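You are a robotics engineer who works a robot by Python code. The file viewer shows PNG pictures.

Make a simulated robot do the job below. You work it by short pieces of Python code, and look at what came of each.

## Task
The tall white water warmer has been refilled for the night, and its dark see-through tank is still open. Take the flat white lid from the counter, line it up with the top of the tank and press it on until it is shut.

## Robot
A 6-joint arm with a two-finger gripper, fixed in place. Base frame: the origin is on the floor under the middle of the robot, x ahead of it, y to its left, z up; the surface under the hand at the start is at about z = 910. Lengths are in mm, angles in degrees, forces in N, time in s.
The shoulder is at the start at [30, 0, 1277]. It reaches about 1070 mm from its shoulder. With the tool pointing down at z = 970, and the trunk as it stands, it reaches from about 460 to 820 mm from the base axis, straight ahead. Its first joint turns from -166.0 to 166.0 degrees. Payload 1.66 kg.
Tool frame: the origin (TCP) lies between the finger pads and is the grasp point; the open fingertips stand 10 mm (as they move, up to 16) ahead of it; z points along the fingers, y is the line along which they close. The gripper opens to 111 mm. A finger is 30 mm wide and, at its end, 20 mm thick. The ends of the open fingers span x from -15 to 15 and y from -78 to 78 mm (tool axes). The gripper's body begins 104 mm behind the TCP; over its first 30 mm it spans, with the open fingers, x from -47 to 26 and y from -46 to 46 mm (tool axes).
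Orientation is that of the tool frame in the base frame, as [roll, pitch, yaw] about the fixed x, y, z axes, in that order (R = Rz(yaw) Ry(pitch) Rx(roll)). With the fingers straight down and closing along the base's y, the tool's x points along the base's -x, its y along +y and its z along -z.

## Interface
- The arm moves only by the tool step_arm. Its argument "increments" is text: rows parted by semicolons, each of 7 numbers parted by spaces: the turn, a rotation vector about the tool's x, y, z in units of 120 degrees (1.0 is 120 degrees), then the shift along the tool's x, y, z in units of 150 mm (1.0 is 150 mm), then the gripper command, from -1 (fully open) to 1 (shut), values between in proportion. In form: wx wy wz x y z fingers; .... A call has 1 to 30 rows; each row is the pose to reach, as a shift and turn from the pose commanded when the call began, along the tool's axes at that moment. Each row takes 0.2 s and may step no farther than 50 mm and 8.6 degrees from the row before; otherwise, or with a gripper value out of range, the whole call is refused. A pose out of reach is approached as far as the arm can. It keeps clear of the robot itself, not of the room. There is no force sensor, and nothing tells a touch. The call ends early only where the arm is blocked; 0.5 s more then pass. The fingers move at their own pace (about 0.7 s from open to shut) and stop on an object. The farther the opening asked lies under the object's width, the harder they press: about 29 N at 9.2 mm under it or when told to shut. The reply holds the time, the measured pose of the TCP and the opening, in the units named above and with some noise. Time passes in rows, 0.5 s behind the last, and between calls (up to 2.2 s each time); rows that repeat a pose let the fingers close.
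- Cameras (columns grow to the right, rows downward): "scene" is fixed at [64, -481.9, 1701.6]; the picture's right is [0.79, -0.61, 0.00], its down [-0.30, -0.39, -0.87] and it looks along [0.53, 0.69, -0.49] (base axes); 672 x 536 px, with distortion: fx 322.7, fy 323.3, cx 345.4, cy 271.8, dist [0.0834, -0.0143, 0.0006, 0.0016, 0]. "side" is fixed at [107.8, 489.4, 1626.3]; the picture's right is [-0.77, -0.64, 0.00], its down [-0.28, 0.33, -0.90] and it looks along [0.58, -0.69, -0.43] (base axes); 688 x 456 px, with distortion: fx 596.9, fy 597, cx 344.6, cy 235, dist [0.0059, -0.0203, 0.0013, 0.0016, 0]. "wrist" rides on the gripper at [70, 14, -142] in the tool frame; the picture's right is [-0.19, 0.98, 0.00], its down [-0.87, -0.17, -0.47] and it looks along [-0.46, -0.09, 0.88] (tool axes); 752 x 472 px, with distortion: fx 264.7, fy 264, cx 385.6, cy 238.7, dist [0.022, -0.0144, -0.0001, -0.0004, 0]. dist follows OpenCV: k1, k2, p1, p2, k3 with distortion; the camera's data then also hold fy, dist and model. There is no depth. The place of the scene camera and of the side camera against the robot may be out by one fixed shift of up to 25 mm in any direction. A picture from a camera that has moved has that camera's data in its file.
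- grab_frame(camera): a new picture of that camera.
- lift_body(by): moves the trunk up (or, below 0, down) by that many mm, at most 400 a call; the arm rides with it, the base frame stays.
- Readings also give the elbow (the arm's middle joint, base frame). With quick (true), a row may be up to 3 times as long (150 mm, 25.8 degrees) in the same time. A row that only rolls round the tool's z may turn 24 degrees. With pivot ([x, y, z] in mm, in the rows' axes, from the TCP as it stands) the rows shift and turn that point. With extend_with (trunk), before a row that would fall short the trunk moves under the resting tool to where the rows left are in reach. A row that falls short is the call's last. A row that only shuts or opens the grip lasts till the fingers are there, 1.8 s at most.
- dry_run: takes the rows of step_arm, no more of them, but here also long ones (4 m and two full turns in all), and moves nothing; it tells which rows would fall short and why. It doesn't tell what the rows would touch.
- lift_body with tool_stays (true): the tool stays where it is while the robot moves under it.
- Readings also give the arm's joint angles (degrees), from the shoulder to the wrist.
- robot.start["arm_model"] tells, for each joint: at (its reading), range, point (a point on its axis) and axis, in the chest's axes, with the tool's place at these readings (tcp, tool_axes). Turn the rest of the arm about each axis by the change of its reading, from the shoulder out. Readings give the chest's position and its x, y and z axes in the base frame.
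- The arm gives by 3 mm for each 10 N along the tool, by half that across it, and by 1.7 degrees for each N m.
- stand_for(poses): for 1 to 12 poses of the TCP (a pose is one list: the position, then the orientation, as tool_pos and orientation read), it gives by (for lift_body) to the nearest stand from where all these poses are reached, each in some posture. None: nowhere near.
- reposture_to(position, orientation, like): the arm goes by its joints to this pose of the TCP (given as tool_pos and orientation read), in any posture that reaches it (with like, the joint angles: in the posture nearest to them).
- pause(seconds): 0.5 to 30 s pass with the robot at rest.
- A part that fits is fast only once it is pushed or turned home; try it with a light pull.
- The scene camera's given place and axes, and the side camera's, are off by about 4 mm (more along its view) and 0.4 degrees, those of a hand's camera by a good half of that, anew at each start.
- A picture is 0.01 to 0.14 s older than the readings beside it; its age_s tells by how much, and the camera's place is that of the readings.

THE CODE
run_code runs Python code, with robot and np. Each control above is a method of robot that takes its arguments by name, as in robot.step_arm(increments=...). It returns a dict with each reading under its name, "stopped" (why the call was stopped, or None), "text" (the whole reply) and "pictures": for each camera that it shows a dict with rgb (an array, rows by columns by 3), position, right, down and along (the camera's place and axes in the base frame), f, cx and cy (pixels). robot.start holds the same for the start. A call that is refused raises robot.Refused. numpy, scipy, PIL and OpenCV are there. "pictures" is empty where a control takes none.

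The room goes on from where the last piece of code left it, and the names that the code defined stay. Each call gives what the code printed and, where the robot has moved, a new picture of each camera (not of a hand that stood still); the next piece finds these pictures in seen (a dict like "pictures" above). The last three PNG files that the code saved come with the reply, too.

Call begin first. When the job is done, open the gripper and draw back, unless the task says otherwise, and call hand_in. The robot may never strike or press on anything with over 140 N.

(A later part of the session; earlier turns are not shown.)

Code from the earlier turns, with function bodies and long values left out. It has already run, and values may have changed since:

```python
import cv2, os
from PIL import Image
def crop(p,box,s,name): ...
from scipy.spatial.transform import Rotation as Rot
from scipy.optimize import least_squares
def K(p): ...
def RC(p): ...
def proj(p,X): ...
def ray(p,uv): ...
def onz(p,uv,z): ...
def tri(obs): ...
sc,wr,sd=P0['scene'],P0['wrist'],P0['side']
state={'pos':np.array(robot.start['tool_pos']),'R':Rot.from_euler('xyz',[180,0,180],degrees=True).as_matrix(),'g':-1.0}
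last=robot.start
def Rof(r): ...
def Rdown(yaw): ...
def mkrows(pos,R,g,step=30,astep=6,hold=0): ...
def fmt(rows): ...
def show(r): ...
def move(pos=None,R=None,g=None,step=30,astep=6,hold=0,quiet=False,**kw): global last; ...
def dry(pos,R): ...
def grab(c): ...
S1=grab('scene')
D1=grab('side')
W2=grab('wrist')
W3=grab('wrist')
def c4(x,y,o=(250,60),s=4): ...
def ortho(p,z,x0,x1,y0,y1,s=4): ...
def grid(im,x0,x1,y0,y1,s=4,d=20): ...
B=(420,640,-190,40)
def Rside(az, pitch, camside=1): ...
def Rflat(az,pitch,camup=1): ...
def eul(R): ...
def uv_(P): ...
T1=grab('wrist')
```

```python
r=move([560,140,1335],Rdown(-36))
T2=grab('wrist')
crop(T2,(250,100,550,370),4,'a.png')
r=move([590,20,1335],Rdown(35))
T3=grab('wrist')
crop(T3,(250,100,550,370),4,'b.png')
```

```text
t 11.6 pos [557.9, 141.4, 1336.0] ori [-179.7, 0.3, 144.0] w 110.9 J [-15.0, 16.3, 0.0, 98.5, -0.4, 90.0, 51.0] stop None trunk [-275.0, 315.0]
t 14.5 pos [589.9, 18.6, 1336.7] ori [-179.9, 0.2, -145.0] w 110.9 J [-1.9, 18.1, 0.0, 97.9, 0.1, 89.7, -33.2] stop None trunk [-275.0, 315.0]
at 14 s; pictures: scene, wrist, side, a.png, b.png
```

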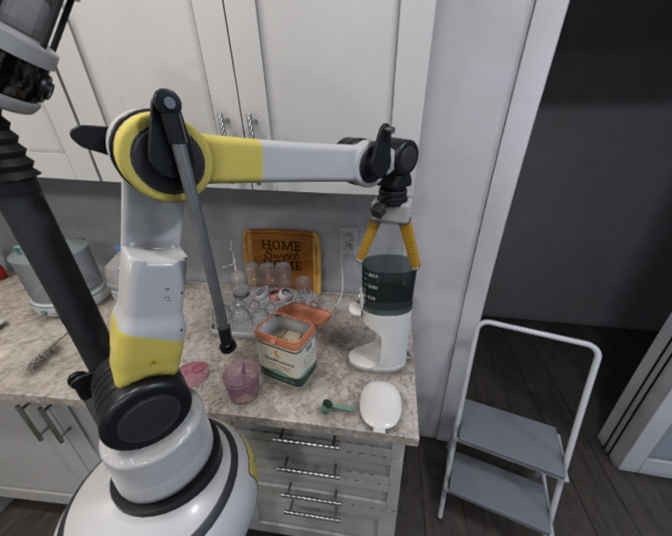

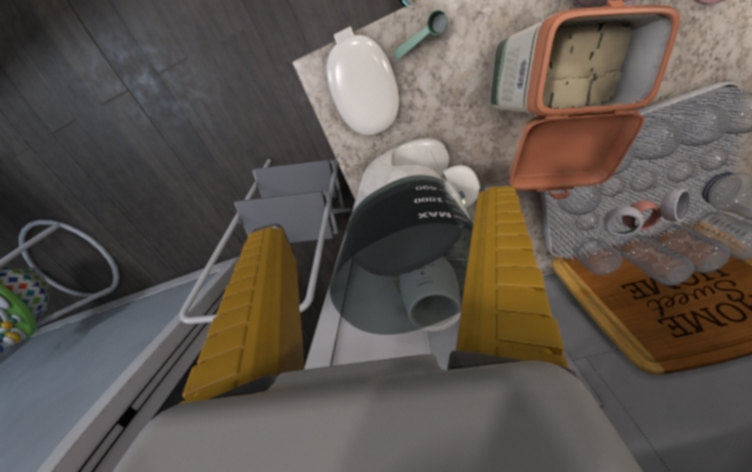

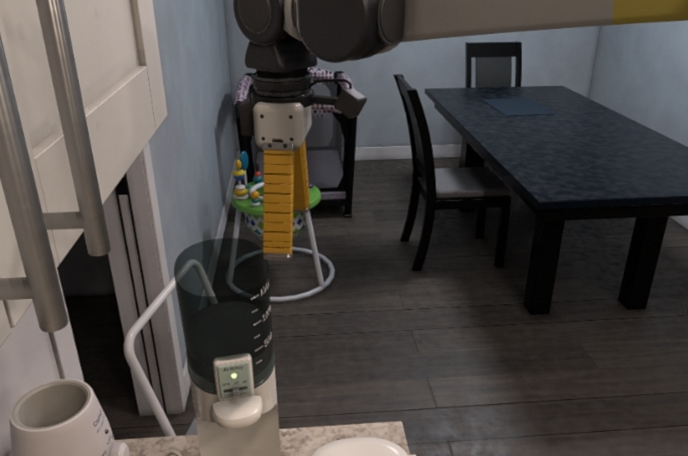

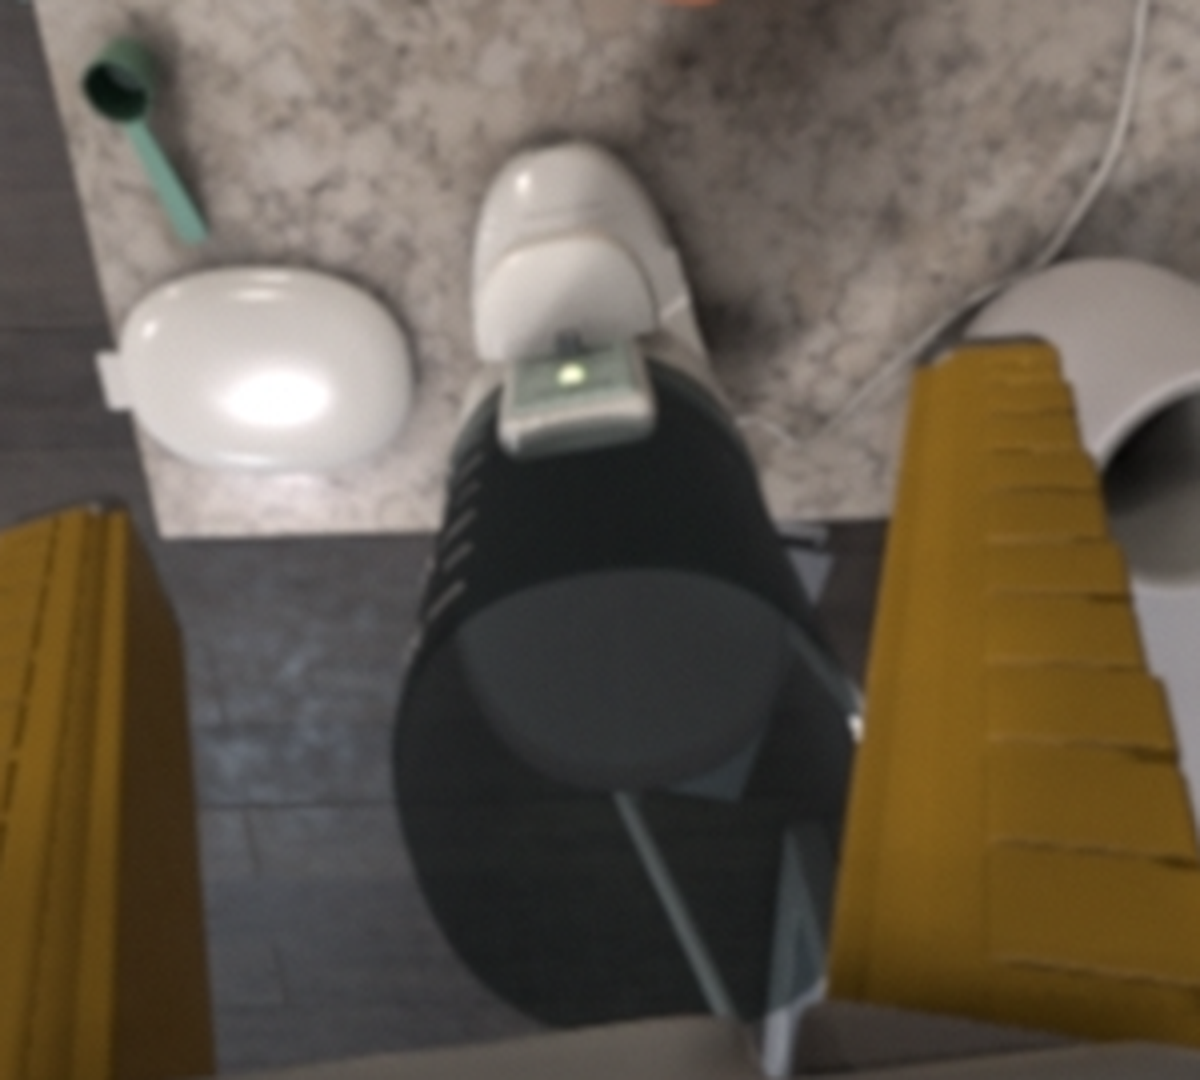

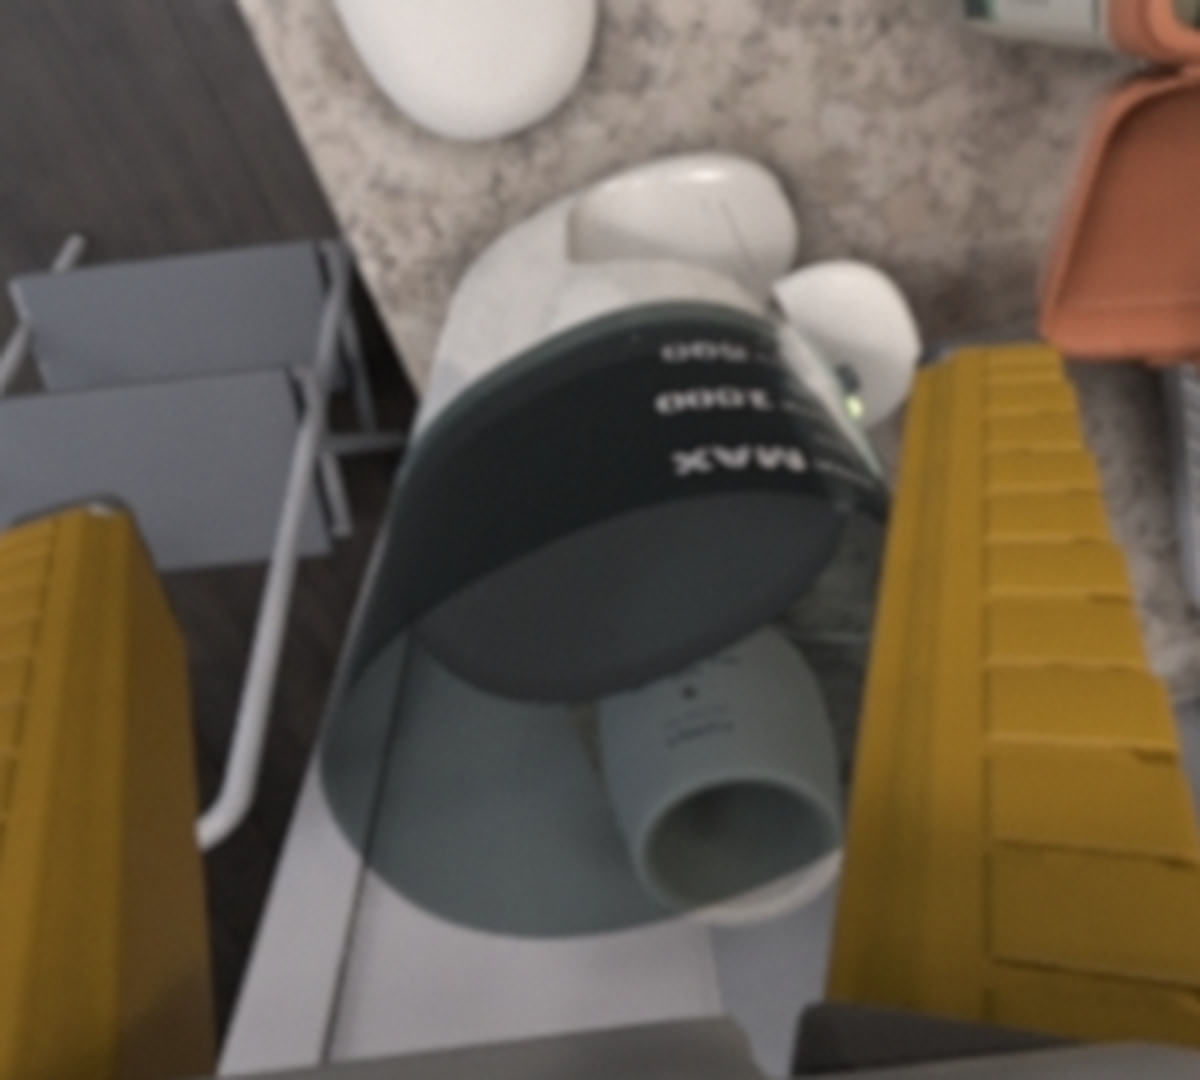

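```python
o=(250,100)
far={ 'T1':(T1,[c4(*q,o) for q in [(379,700),(385,752),(440,828),(560,876),(672,875),(745,842),(810,790),(858,733)]]),
      'T2':(T2,[c4(*q,o) for q in [(393,770),(398,830),(430,915),(480,985),(540,1022)]]),
      'T3':(T3,[c4(*q,o) for q in [(321,770),(335,825),(365,868),(450,922),(550,939),(680,917),(760,886),(830,848)]]),
      'wr':(wr,[c4(*q,(270,110)) for q in [(296,750),(320,800),(480,848),(540,812),(590,750),(615,665)]])}
near={'T1':(T1,[c4(*q,o) for q in [(440,535),(490,445),(560,375),(640,333),(720,323),(820,345)]]),
      'T2':(T2,[c4(*q,o) for q in [(460,625),(540,582),(640,567),(720,580),(785,622)]]),
      'T3':(T3,[c4(*q,o) for q in [(355,682),(415,622),(520,560),(640,510),(750,492),(830,500)]]),
      'wr':(wr,[c4(*q,(270,110)) for q in [(340,640),(400,578),(480,556),(560,580)]])}
def sdist(P,cx,cy,th,a,b,n):
    t=np.radians(th);d=P[:,:2]-[cx,cy]
    u=d@[np.cos(t),np.sin(t)];v=d@[-np.sin(t),np.cos(t)]
    rho=(np.abs(u/a)**n+np.abs(v/b)**n)**(1/n)
    return (1-1/rho)*np.hypot(u,v)
def oval(cx,cy,z,th,a,b,n,N=120):
    s=np.linspace(0,2*np.pi,N,endpoint=False);rr=(np.abs(np.cos(s)/a)**n+np.abs(np.sin(s)/b)**n)**(-1/n)
    t=np.radians(th);return np.c_[cx+rr*np.cos(s+t),cy+rr*np.sin(s+t),np.full(N,z)]
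def res(x):
    cx,cy,z,th,a,b,n,w=x;out=[]
    for p,u in far.values(): out+=list(sdist(onz(p,u,z),cx,cy,th,a,b,n))
    for p,u in near.values(): out+=list(sdist(onz(p,u,z),cx,cy,th,a-w,b-w,n))
    out.append((w-2)*0.5)
    return np.array(out)
s=least_squares(res,[656,79,1267,-36,78,63,2.4,2],loss='soft_l1');print(np.round(s.x,2).tolist(),res(s.x).std());print(res(s.x))
rim=s.x
def overlay(p,curves,box,s=4,gam=1.0):
    im=cv2.resize(p['rgb'][box[1]:box[3],box[0]:box[2]],None,fx=s,fy=s,interpolation=cv2.INTER_CUBIC)
    im=(255*(im/255.)**gam).astype(np.uint8)
    for C,col in zip(curves,[(255,0,0),(0,255,0),(0,128,255),(255,0,255),(255,255,0)]):
        for u in proj(p,C):
            cv2.circle(im,(int(round((u[0]-box[0]+.5)*s-.5)),int(round((u[1]-box[1]+.5)*s-.5))),1,col,-1)
    return im
C=oval(*rim[:7])
Image.fromarray(np.hstack([overlay(p,[C],(320,160,490,360),3,.6) for p in (T1,T2,T3)])).save('a.png')
Image.fromarray(np.hstack([overlay(S1,[C],(345,235,435,305),8,.6),overlay(D1,[C],(160,215,300,327),5,.6)])).save('b.png')
```

```text
[653.3, 73.66, 1281.45, -35.02, 78.82, 57.72, 2.25, 2.49] 0.9934932795072954
[-0.5 -0.1 -1.6 -2.8 -0.1  0.4  0.6  0.4 -0.1  0.7  0.7  1.1 -0.3  0.2
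  0.6  1.1  0.4  0.8  0.3 -0.3 -1.7  1.  -3.2 -0.7 -0.5  0.  -0.7 -1.4
 -0.2  0.2  0.3 -0.3  0.   0.5  0.1  0.   0.6  0.2  1.2  0.2 -1.1 -1.3
 -1.8 -2.   0.8  1.3  0.5 -0.2  0.2]
at 14 s; pictures: a.png, b.png
```

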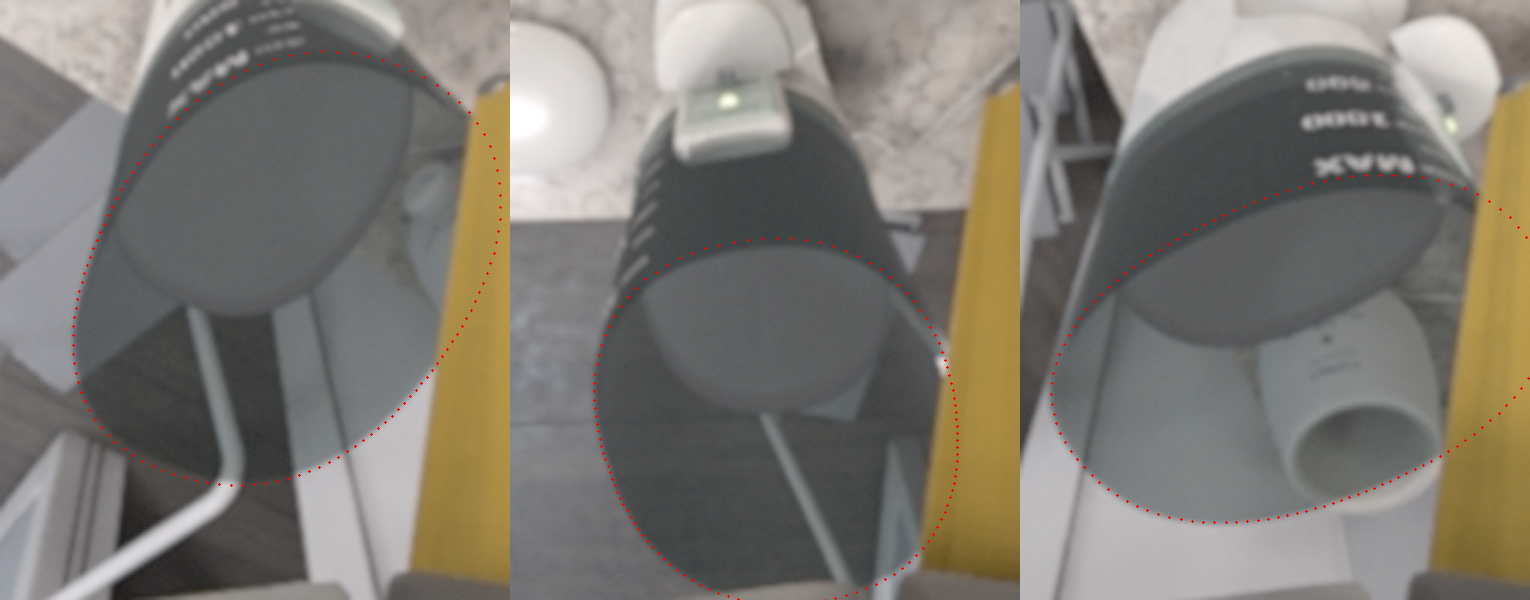

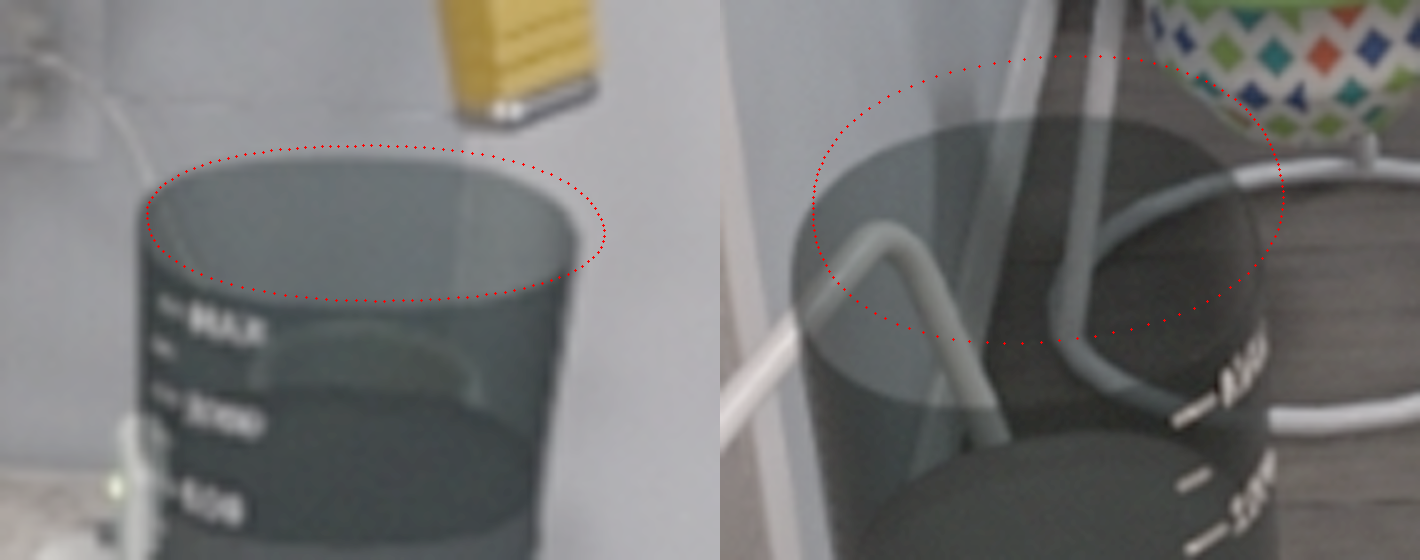

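```python
print(np.round(Rdown(35),2),np.round(Rflat(35,90,-1),2))
r=move([530,-25,1335],Rdown(35))
dry([525,-25,1240],Rflat(35,40,-1))
r=move([525,-25,1240],Rflat(35,40,-1))
T4=grab('wrist');S4=grab('scene');D4=grab('side');r4=last
print(T4['position'])
Image.fromarray(overlay(T4,[C],(250,100,550,370),4)).save('a.png')
```

```text
[[-0.8 -0.6 -0. ]
 [-0.6  0.8  0. ]
 [ 0.   0.  -1. ]] [[-0.8 -0.6  0. ]
 [-0.6  0.8  0. ]
 [-0.  -0.  -1. ]]
t 15.5 pos [529.2, -24.6, 1335.3] ori [179.9, 0.1, -145.0] w 110.9 J [3.0, 9.2, 0.0, 100.3, 0.2, 90.0, -37.9] stop None trunk [-275.0, 315.0]
every row is in reach
t 17.7 pos [524.4, -25.9, 1240.6] ori [179.8, 50.2, -145.1] w 110.9 J [21.9, 4.0, 0.0, 136.5, 45.3, 65.3, -67.4] stop None trunk [-275.0, 315.0]
[ 390.8 -101.9 1277.4]
at 18 s; pictures: scene, wrist, side, a.png
```

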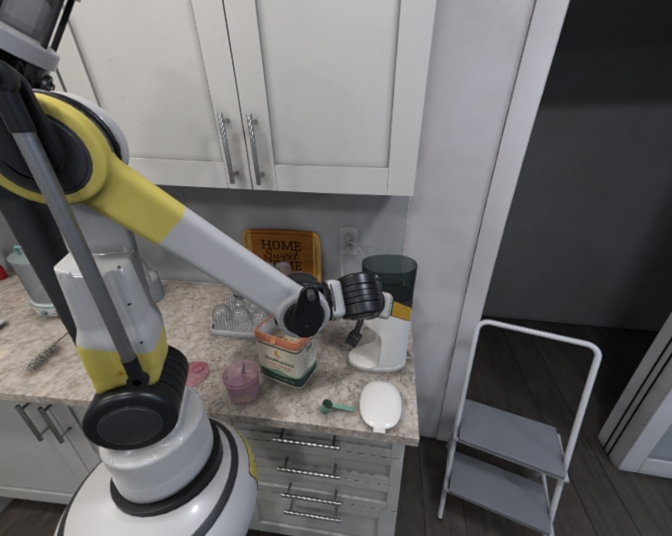

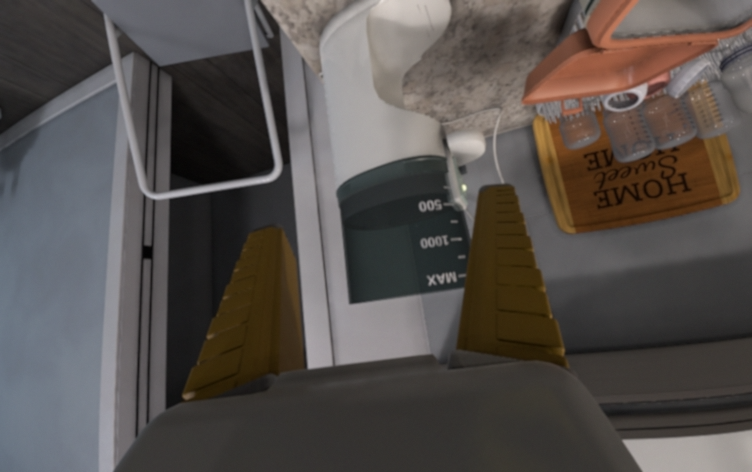

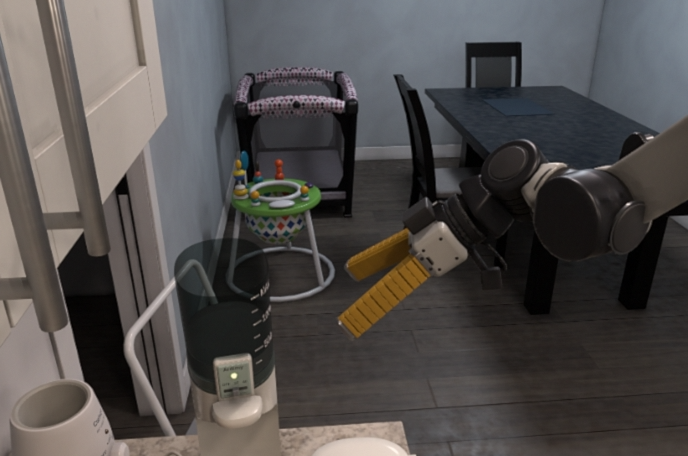

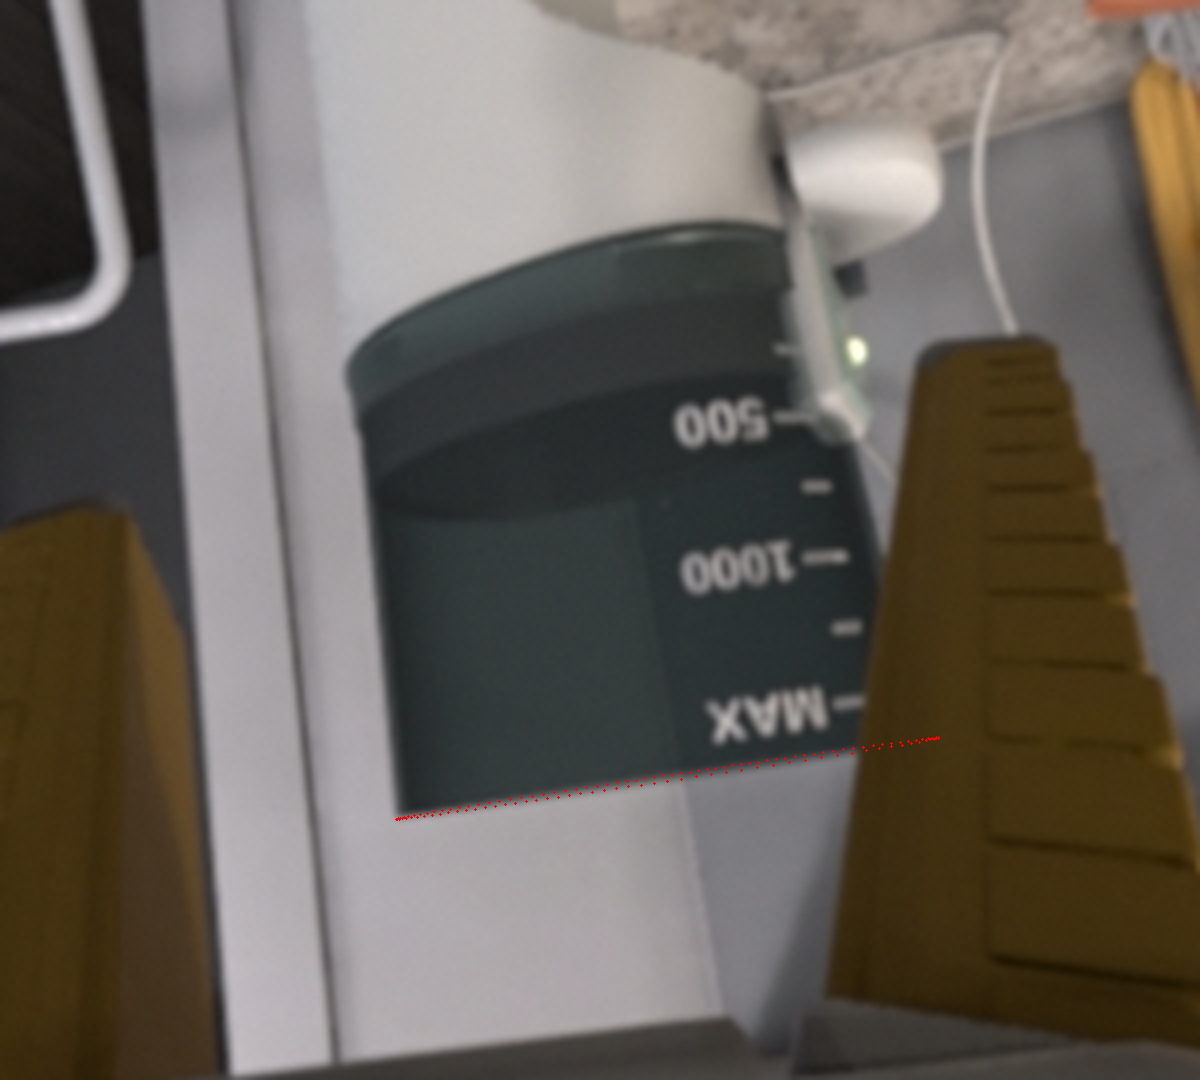

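```python
dry([450,-170,1240],Rflat(45,40,-1))
r=move([450,-170,1240],Rflat(45,40,-1))
def lift(by,stay=False):
    global last
    r=robot.lift_body(by=by,tool_stays=stay) if stay else robot.lift_body(by=by)
    last=r;show(r)
    state.update(pos=np.array(r['tool_pos']),R=Rof(r))
    return r
r=lift(-130)
L0=grab('wrist')
```

```text
every row is in reach
t 19.3 pos [448.8, -170.0, 1241.9] ori [179.9, 50.2, -135.3] w 110.9 J [47.2, 11.1, 0.0, 134.8, 50.2, 91.7, -91.3] stop None trunk [-275.0, 315.0]
t 21.4 pos [449.8, -170.1, 1111.7] ori [179.7, 50.1, -135.3] w 110.9 J [47.1, 11.1, 0.0, 134.9, 50.1, 91.6, -91.2] stop None trunk [-145.0, 445.0]
at 21 s; pictures: scene, wrist, side
```

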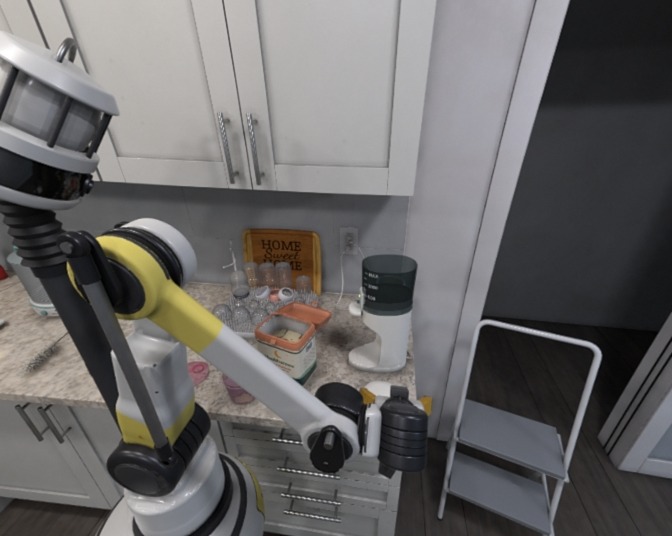

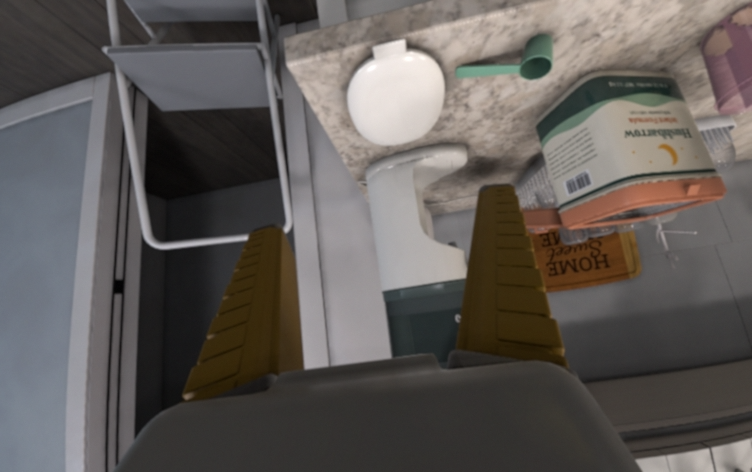

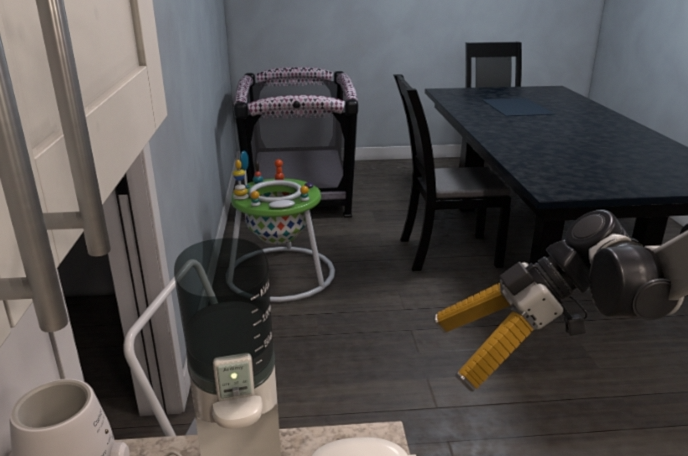

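```python
r=lift(-135)
L1=grab('wrist')
dry([452,-165,885],Rflat(45,40,-1))
r=move([452,-165,885],Rflat(45,40,-1))
L2=grab('wrist');print(L2['position'])
def cropr(p,box,s,gam=1.0,rot=True):
    im=overlay(p,[],box,s,gam)
    return im[::-1,::-1].copy() if rot else im
Image.fromarray(cropr(L1,(300,130,500,290),6)).save('a.png')
Image.fromarray(cropr(L2,(300,220,500,350),6)).save('b.png')
```

```text
t 23.6 pos [449.3, -170.0, 976.4] ori [179.8, 50.1, -135.3] w 110.9 J [47.1, 11.5, 0.0, 135.3, 50.1, 91.6, -91.2] stop None trunk [-10.0, 580.0]
every row is in reach
t 24.8 pos [452.5, -165.4, 884.7] ori [-179.7, 50.1, -134.6] w 110.9 J [46.3, 25.3, 0.0, 153.2, 50.1, 91.1, -91.1] stop None trunk [-10.0, 580.0]
[ 333.5 -264.8  921.8]
at 25 s; pictures: scene, wrist, side, a.png, b.png
```

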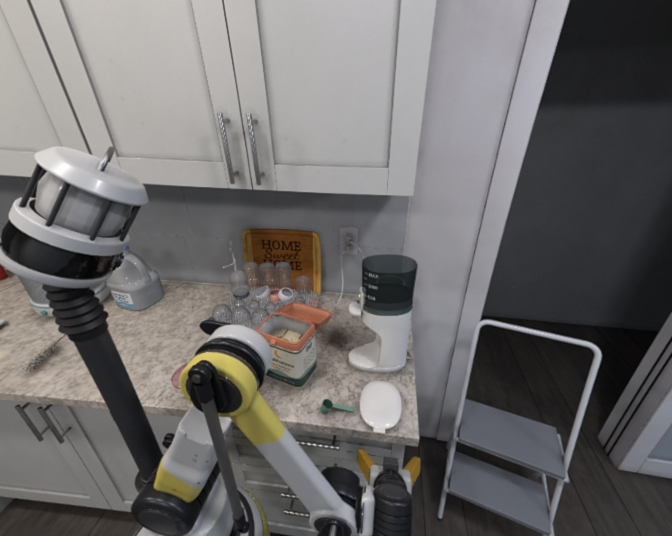

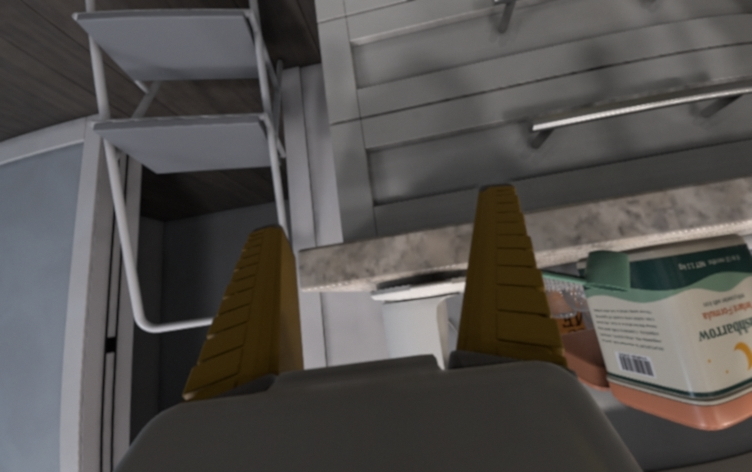

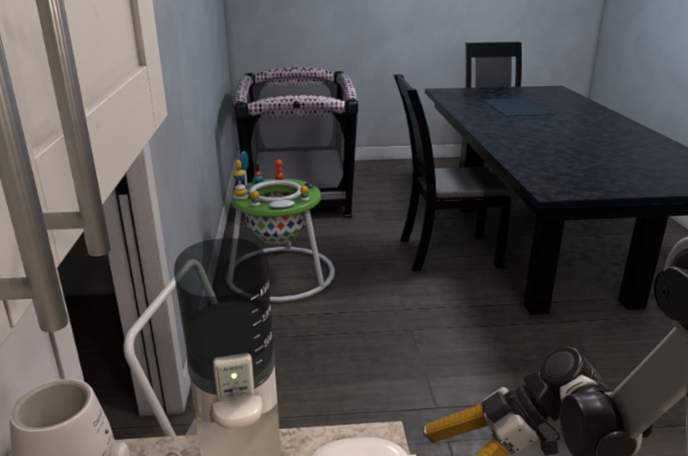

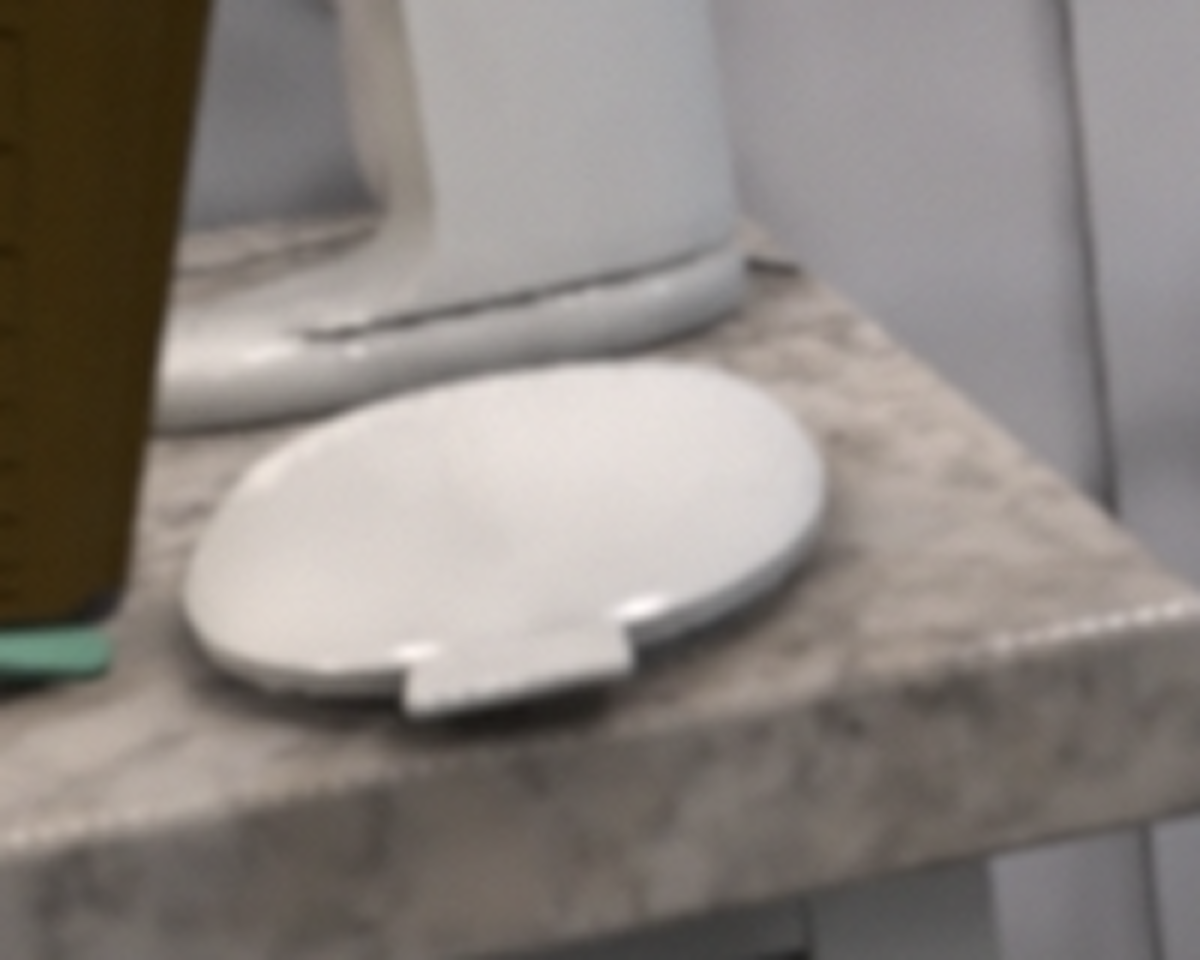

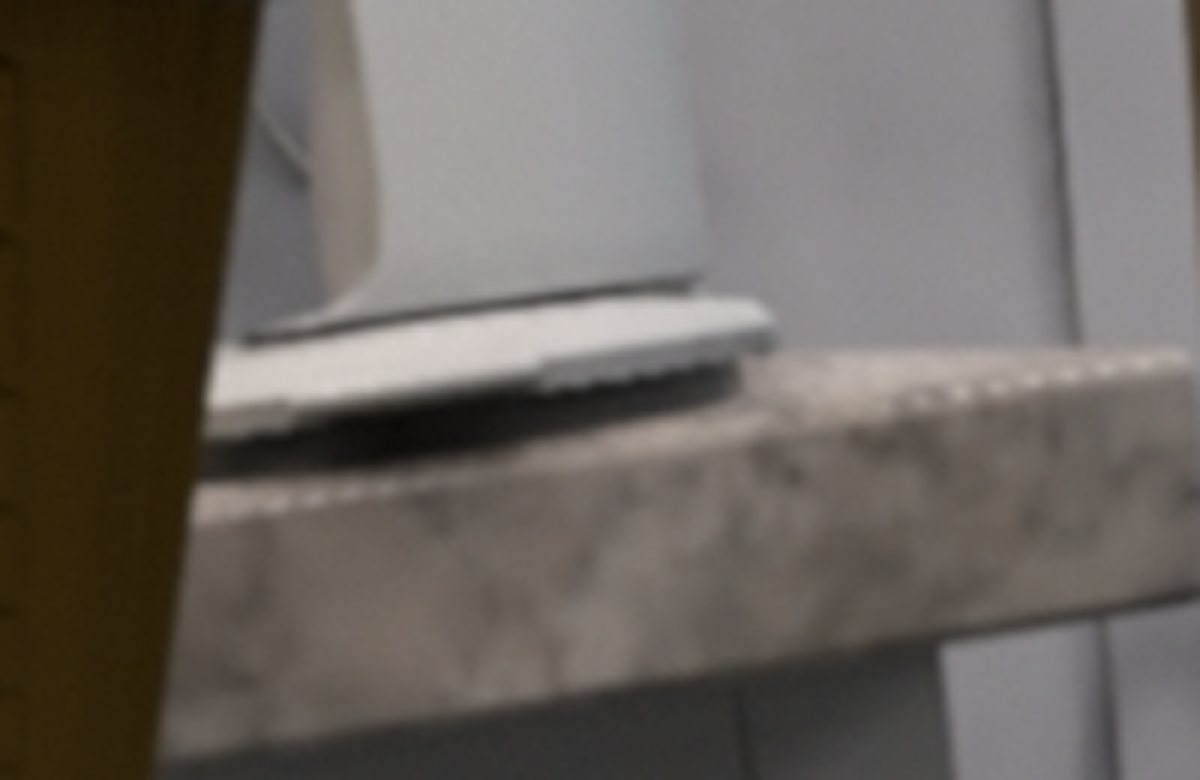

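```python
r=move([440,-135,888],Rflat(45,40,-1))
L3=grab('wrist');print(L3['position'])
Image.fromarray(cropr(L3,(290,250,490,330),7,.7)).save('a.png')
from scipy.ndimage import map_coordinates, gaussian_filter1d
def edges(p,C,N,rng=4.0,sign=0,ch=None,minc=4):
    # C 3d pts, N 3d normals; search along the image normal
    g=p['rgb'].astype(float).mean(2) if ch is None else p['rgb'][...,ch].astype(float)
    u=proj(p,C);tg=np.roll(u,-1,0)-np.roll(u,1,0);tg/=np.linalg.norm(tg,axis=1,keepdims=True)
    n=np.c_[tg[:,1],-tg[:,0]];n*=np.sign(((proj(p,C+N)-u)*n).sum(1))[:,None]
    ts=np.arange(-rng,rng+.01,.1);out=[];st=[]
    for i in range(len(u)):
        pr=0
        for k in (-1,0,1):
            q=u[i]+ts[:,None]*n[i]+k*tg[i];pr=pr+map_coordinates(g,[q[:,1],q[:,0]],order=1)/3
        d=gaussian_filter1d(pr,5,order=1,mode='nearest')*10
        e=np.abs(d) if sign==0 else d*sign
        j=e.argmax();out.append(u[i]+ts[j]*n[i]);st.append(e[j] if 3<j<len(ts)-4 else 0)
    return np.array(out),np.array(st)
def nrm(C):
    t=np.roll(C,-1,0)-np.roll(C,1,0);n=np.c_[t[:,1],-t[:,0],np.zeros(len(t))];return n/np.linalg.norm(n,axis=1,keepdims=True)
for p in (W2,W3,T1):
    x=np.array([528.5,-51.5,45,78.5,63,2.4])
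    for it in range(3):
        Cl=oval(x[0],x[1],920,*x[2:]);e,st=edges(p,Cl,nrm(Cl),3,-1,2)
        ok=(st>8)&(np.abs(np.arange(120)-60)>6)
        Pp=onz(p,e[ok],920);s=least_squares(lambda x:sdist(Pp,*x),x,loss='soft_l1',f_scale=.5);x=s.x
    print(np.round(x,2).tolist(),s.fun.std(),ok.sum())
    if p is W3: Image.fromarray(overlay(p,[oval(x[0],x[1],920,*x[2:])],(310,115,490,265),6)).save('b.png')
```

```text
t 25.6 pos [439.9, -135.3, 888.4] ori [-179.6, 49.7, -134.6] w 110.9 J [44.4, 22.0, 0.0, 155.1, 49.8, 89.5, -89.9] stop None trunk [-10.0, 580.0]
[ 321.3 -235.   925.1]
[528.25, -51.59, 45.1, 78.73, 59.18, 2.35] 0.21536884734067518 107
[528.22, -51.66, 45.12, 78.6, 59.19, 2.37] 0.16024007632025594 107
[527.56, -50.54, 45.04, 78.62, 58.81, 2.37] 0.8527212018416411 103
at 26 s; pictures: scene, wrist, side, a.png, b.png
```

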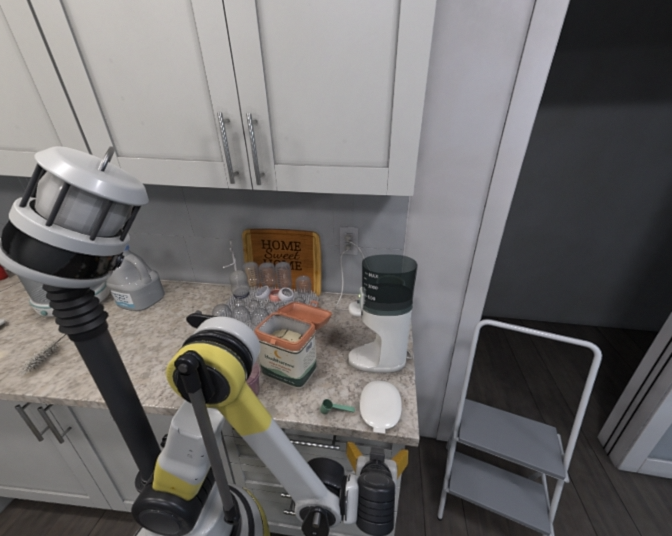

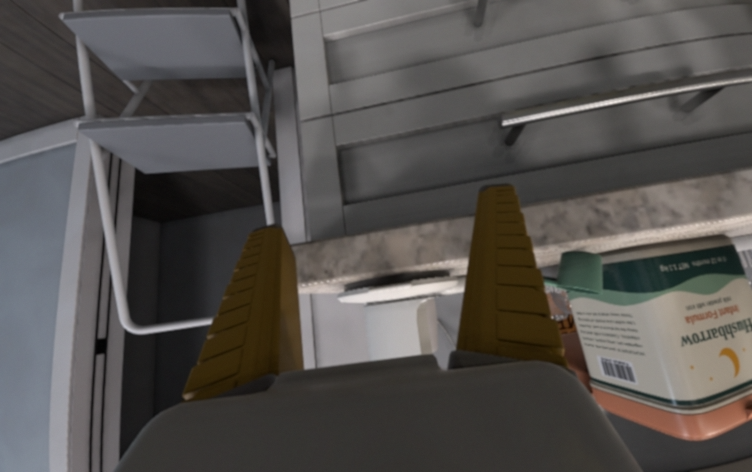

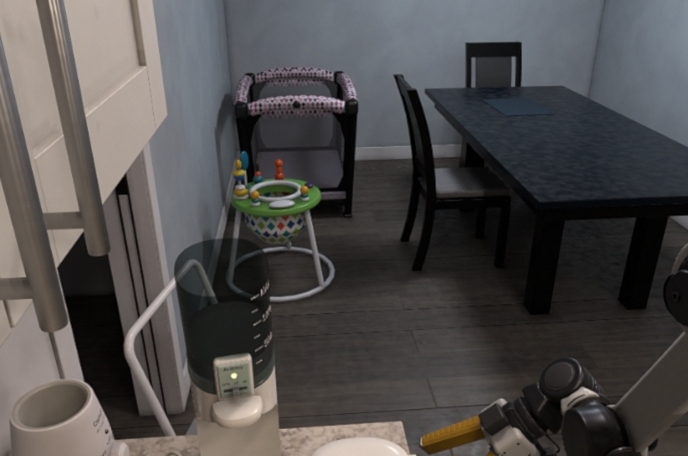

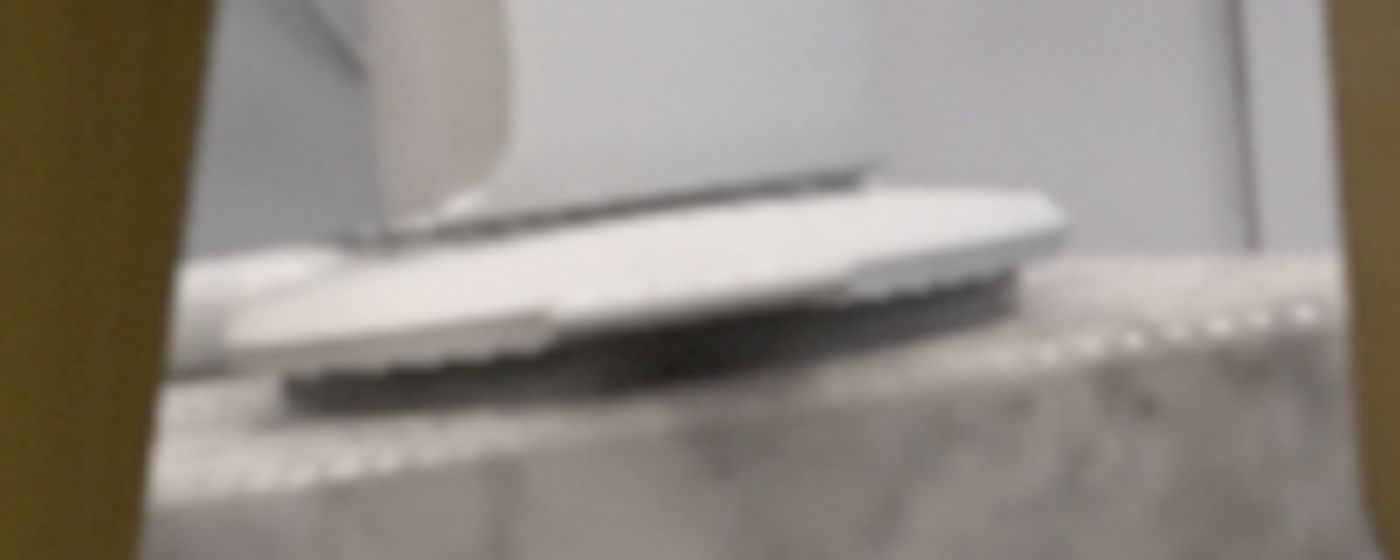

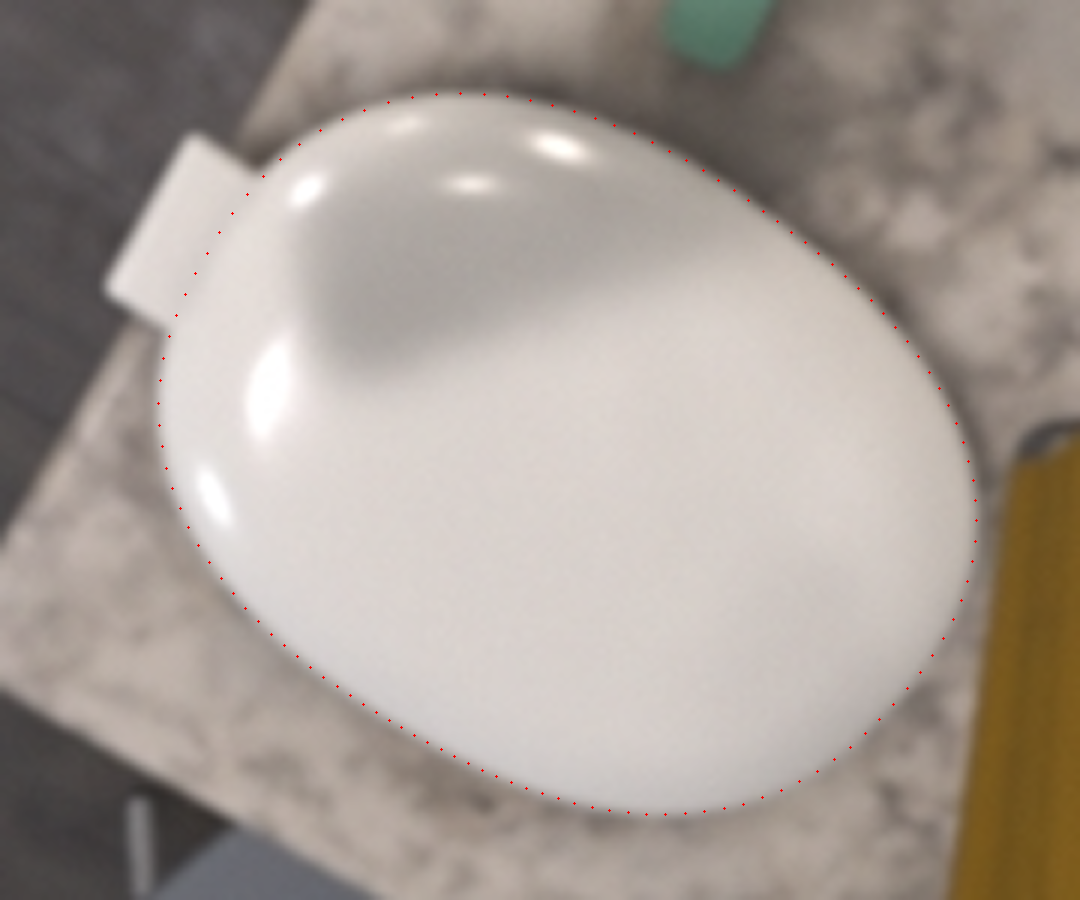

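```python
r=move([445,-160,1000],Rflat(45,40,-1))
r=lift(265)
r=move([470,-100,1400],Rdown(20))
dry([420,150,1450],Rdown(-50))
r=move([420,150,1450],Rdown(-50))
F0=grab('side');F0w=grab('wrist');rF0=last
gw=lambda w: 1-2*w/111
r=move(g=gw(32),hold=3)
F1=grab('side');F1w=grab('wrist');rF1=last
u=proj(F1,[420,150,1470])[0];print(u)
bx=(int(u[0])-110,0,int(u[0])+110,230)
Image.fromarray(np.hstack([overlay(F0,[],bx,4,.7),overlay(F1,[],bx,4,.7)])).save('a.png')
Image.fromarray(overlay(F1w,[],(280,140,500,380),4,.7)).save('b.png')
```

```text
t 26.8 pos [444.9, -159.5, 999.5] ori [-179.7, 49.6, -134.6] w 110.9 J [46.4, 6.8, 0.0, 130.7, 49.6, 91.2, -91.2] stop None trunk [-10.0, 580.0]
t 30.5 pos [443.3, -159.0, 1264.8] ori [-179.7, 49.8, -134.6] w 110.9 J [46.5, 6.5, 0.0, 130.3, 49.8, 91.2, -91.2] stop None trunk [-275.0, 315.0]
t 33.0 pos [470.4, -99.6, 1399.9] ori [-180.0, 0.1, -160.0] w 110.9 J [12.9, 1.0, 0.0, 90.3, 0.1, 89.9, -32.7] stop None trunk [-275.0, 315.0]
every row is in reach
t 35.9 pos [421.0, 149.1, 1450.9] ori [-179.9, 0.3, 130.1] w 110.9 J [-21.1, -3.5, 0.0, 81.7, -0.3, 90.0, 71.2] stop None trunk [-275.0, 315.0]
t 37.6 pos [420.8, 148.8, 1450.4] ori [179.9, 0.1, 129.9] w 32.9 J [-21.0, -3.6, 0.0, 81.8, -0.1, 89.9, 71.0] stop None trunk [-275.0, 315.0]
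[318.8 162.6]
at 38 s; pictures: scene, wrist, side, a.png, b.png
```

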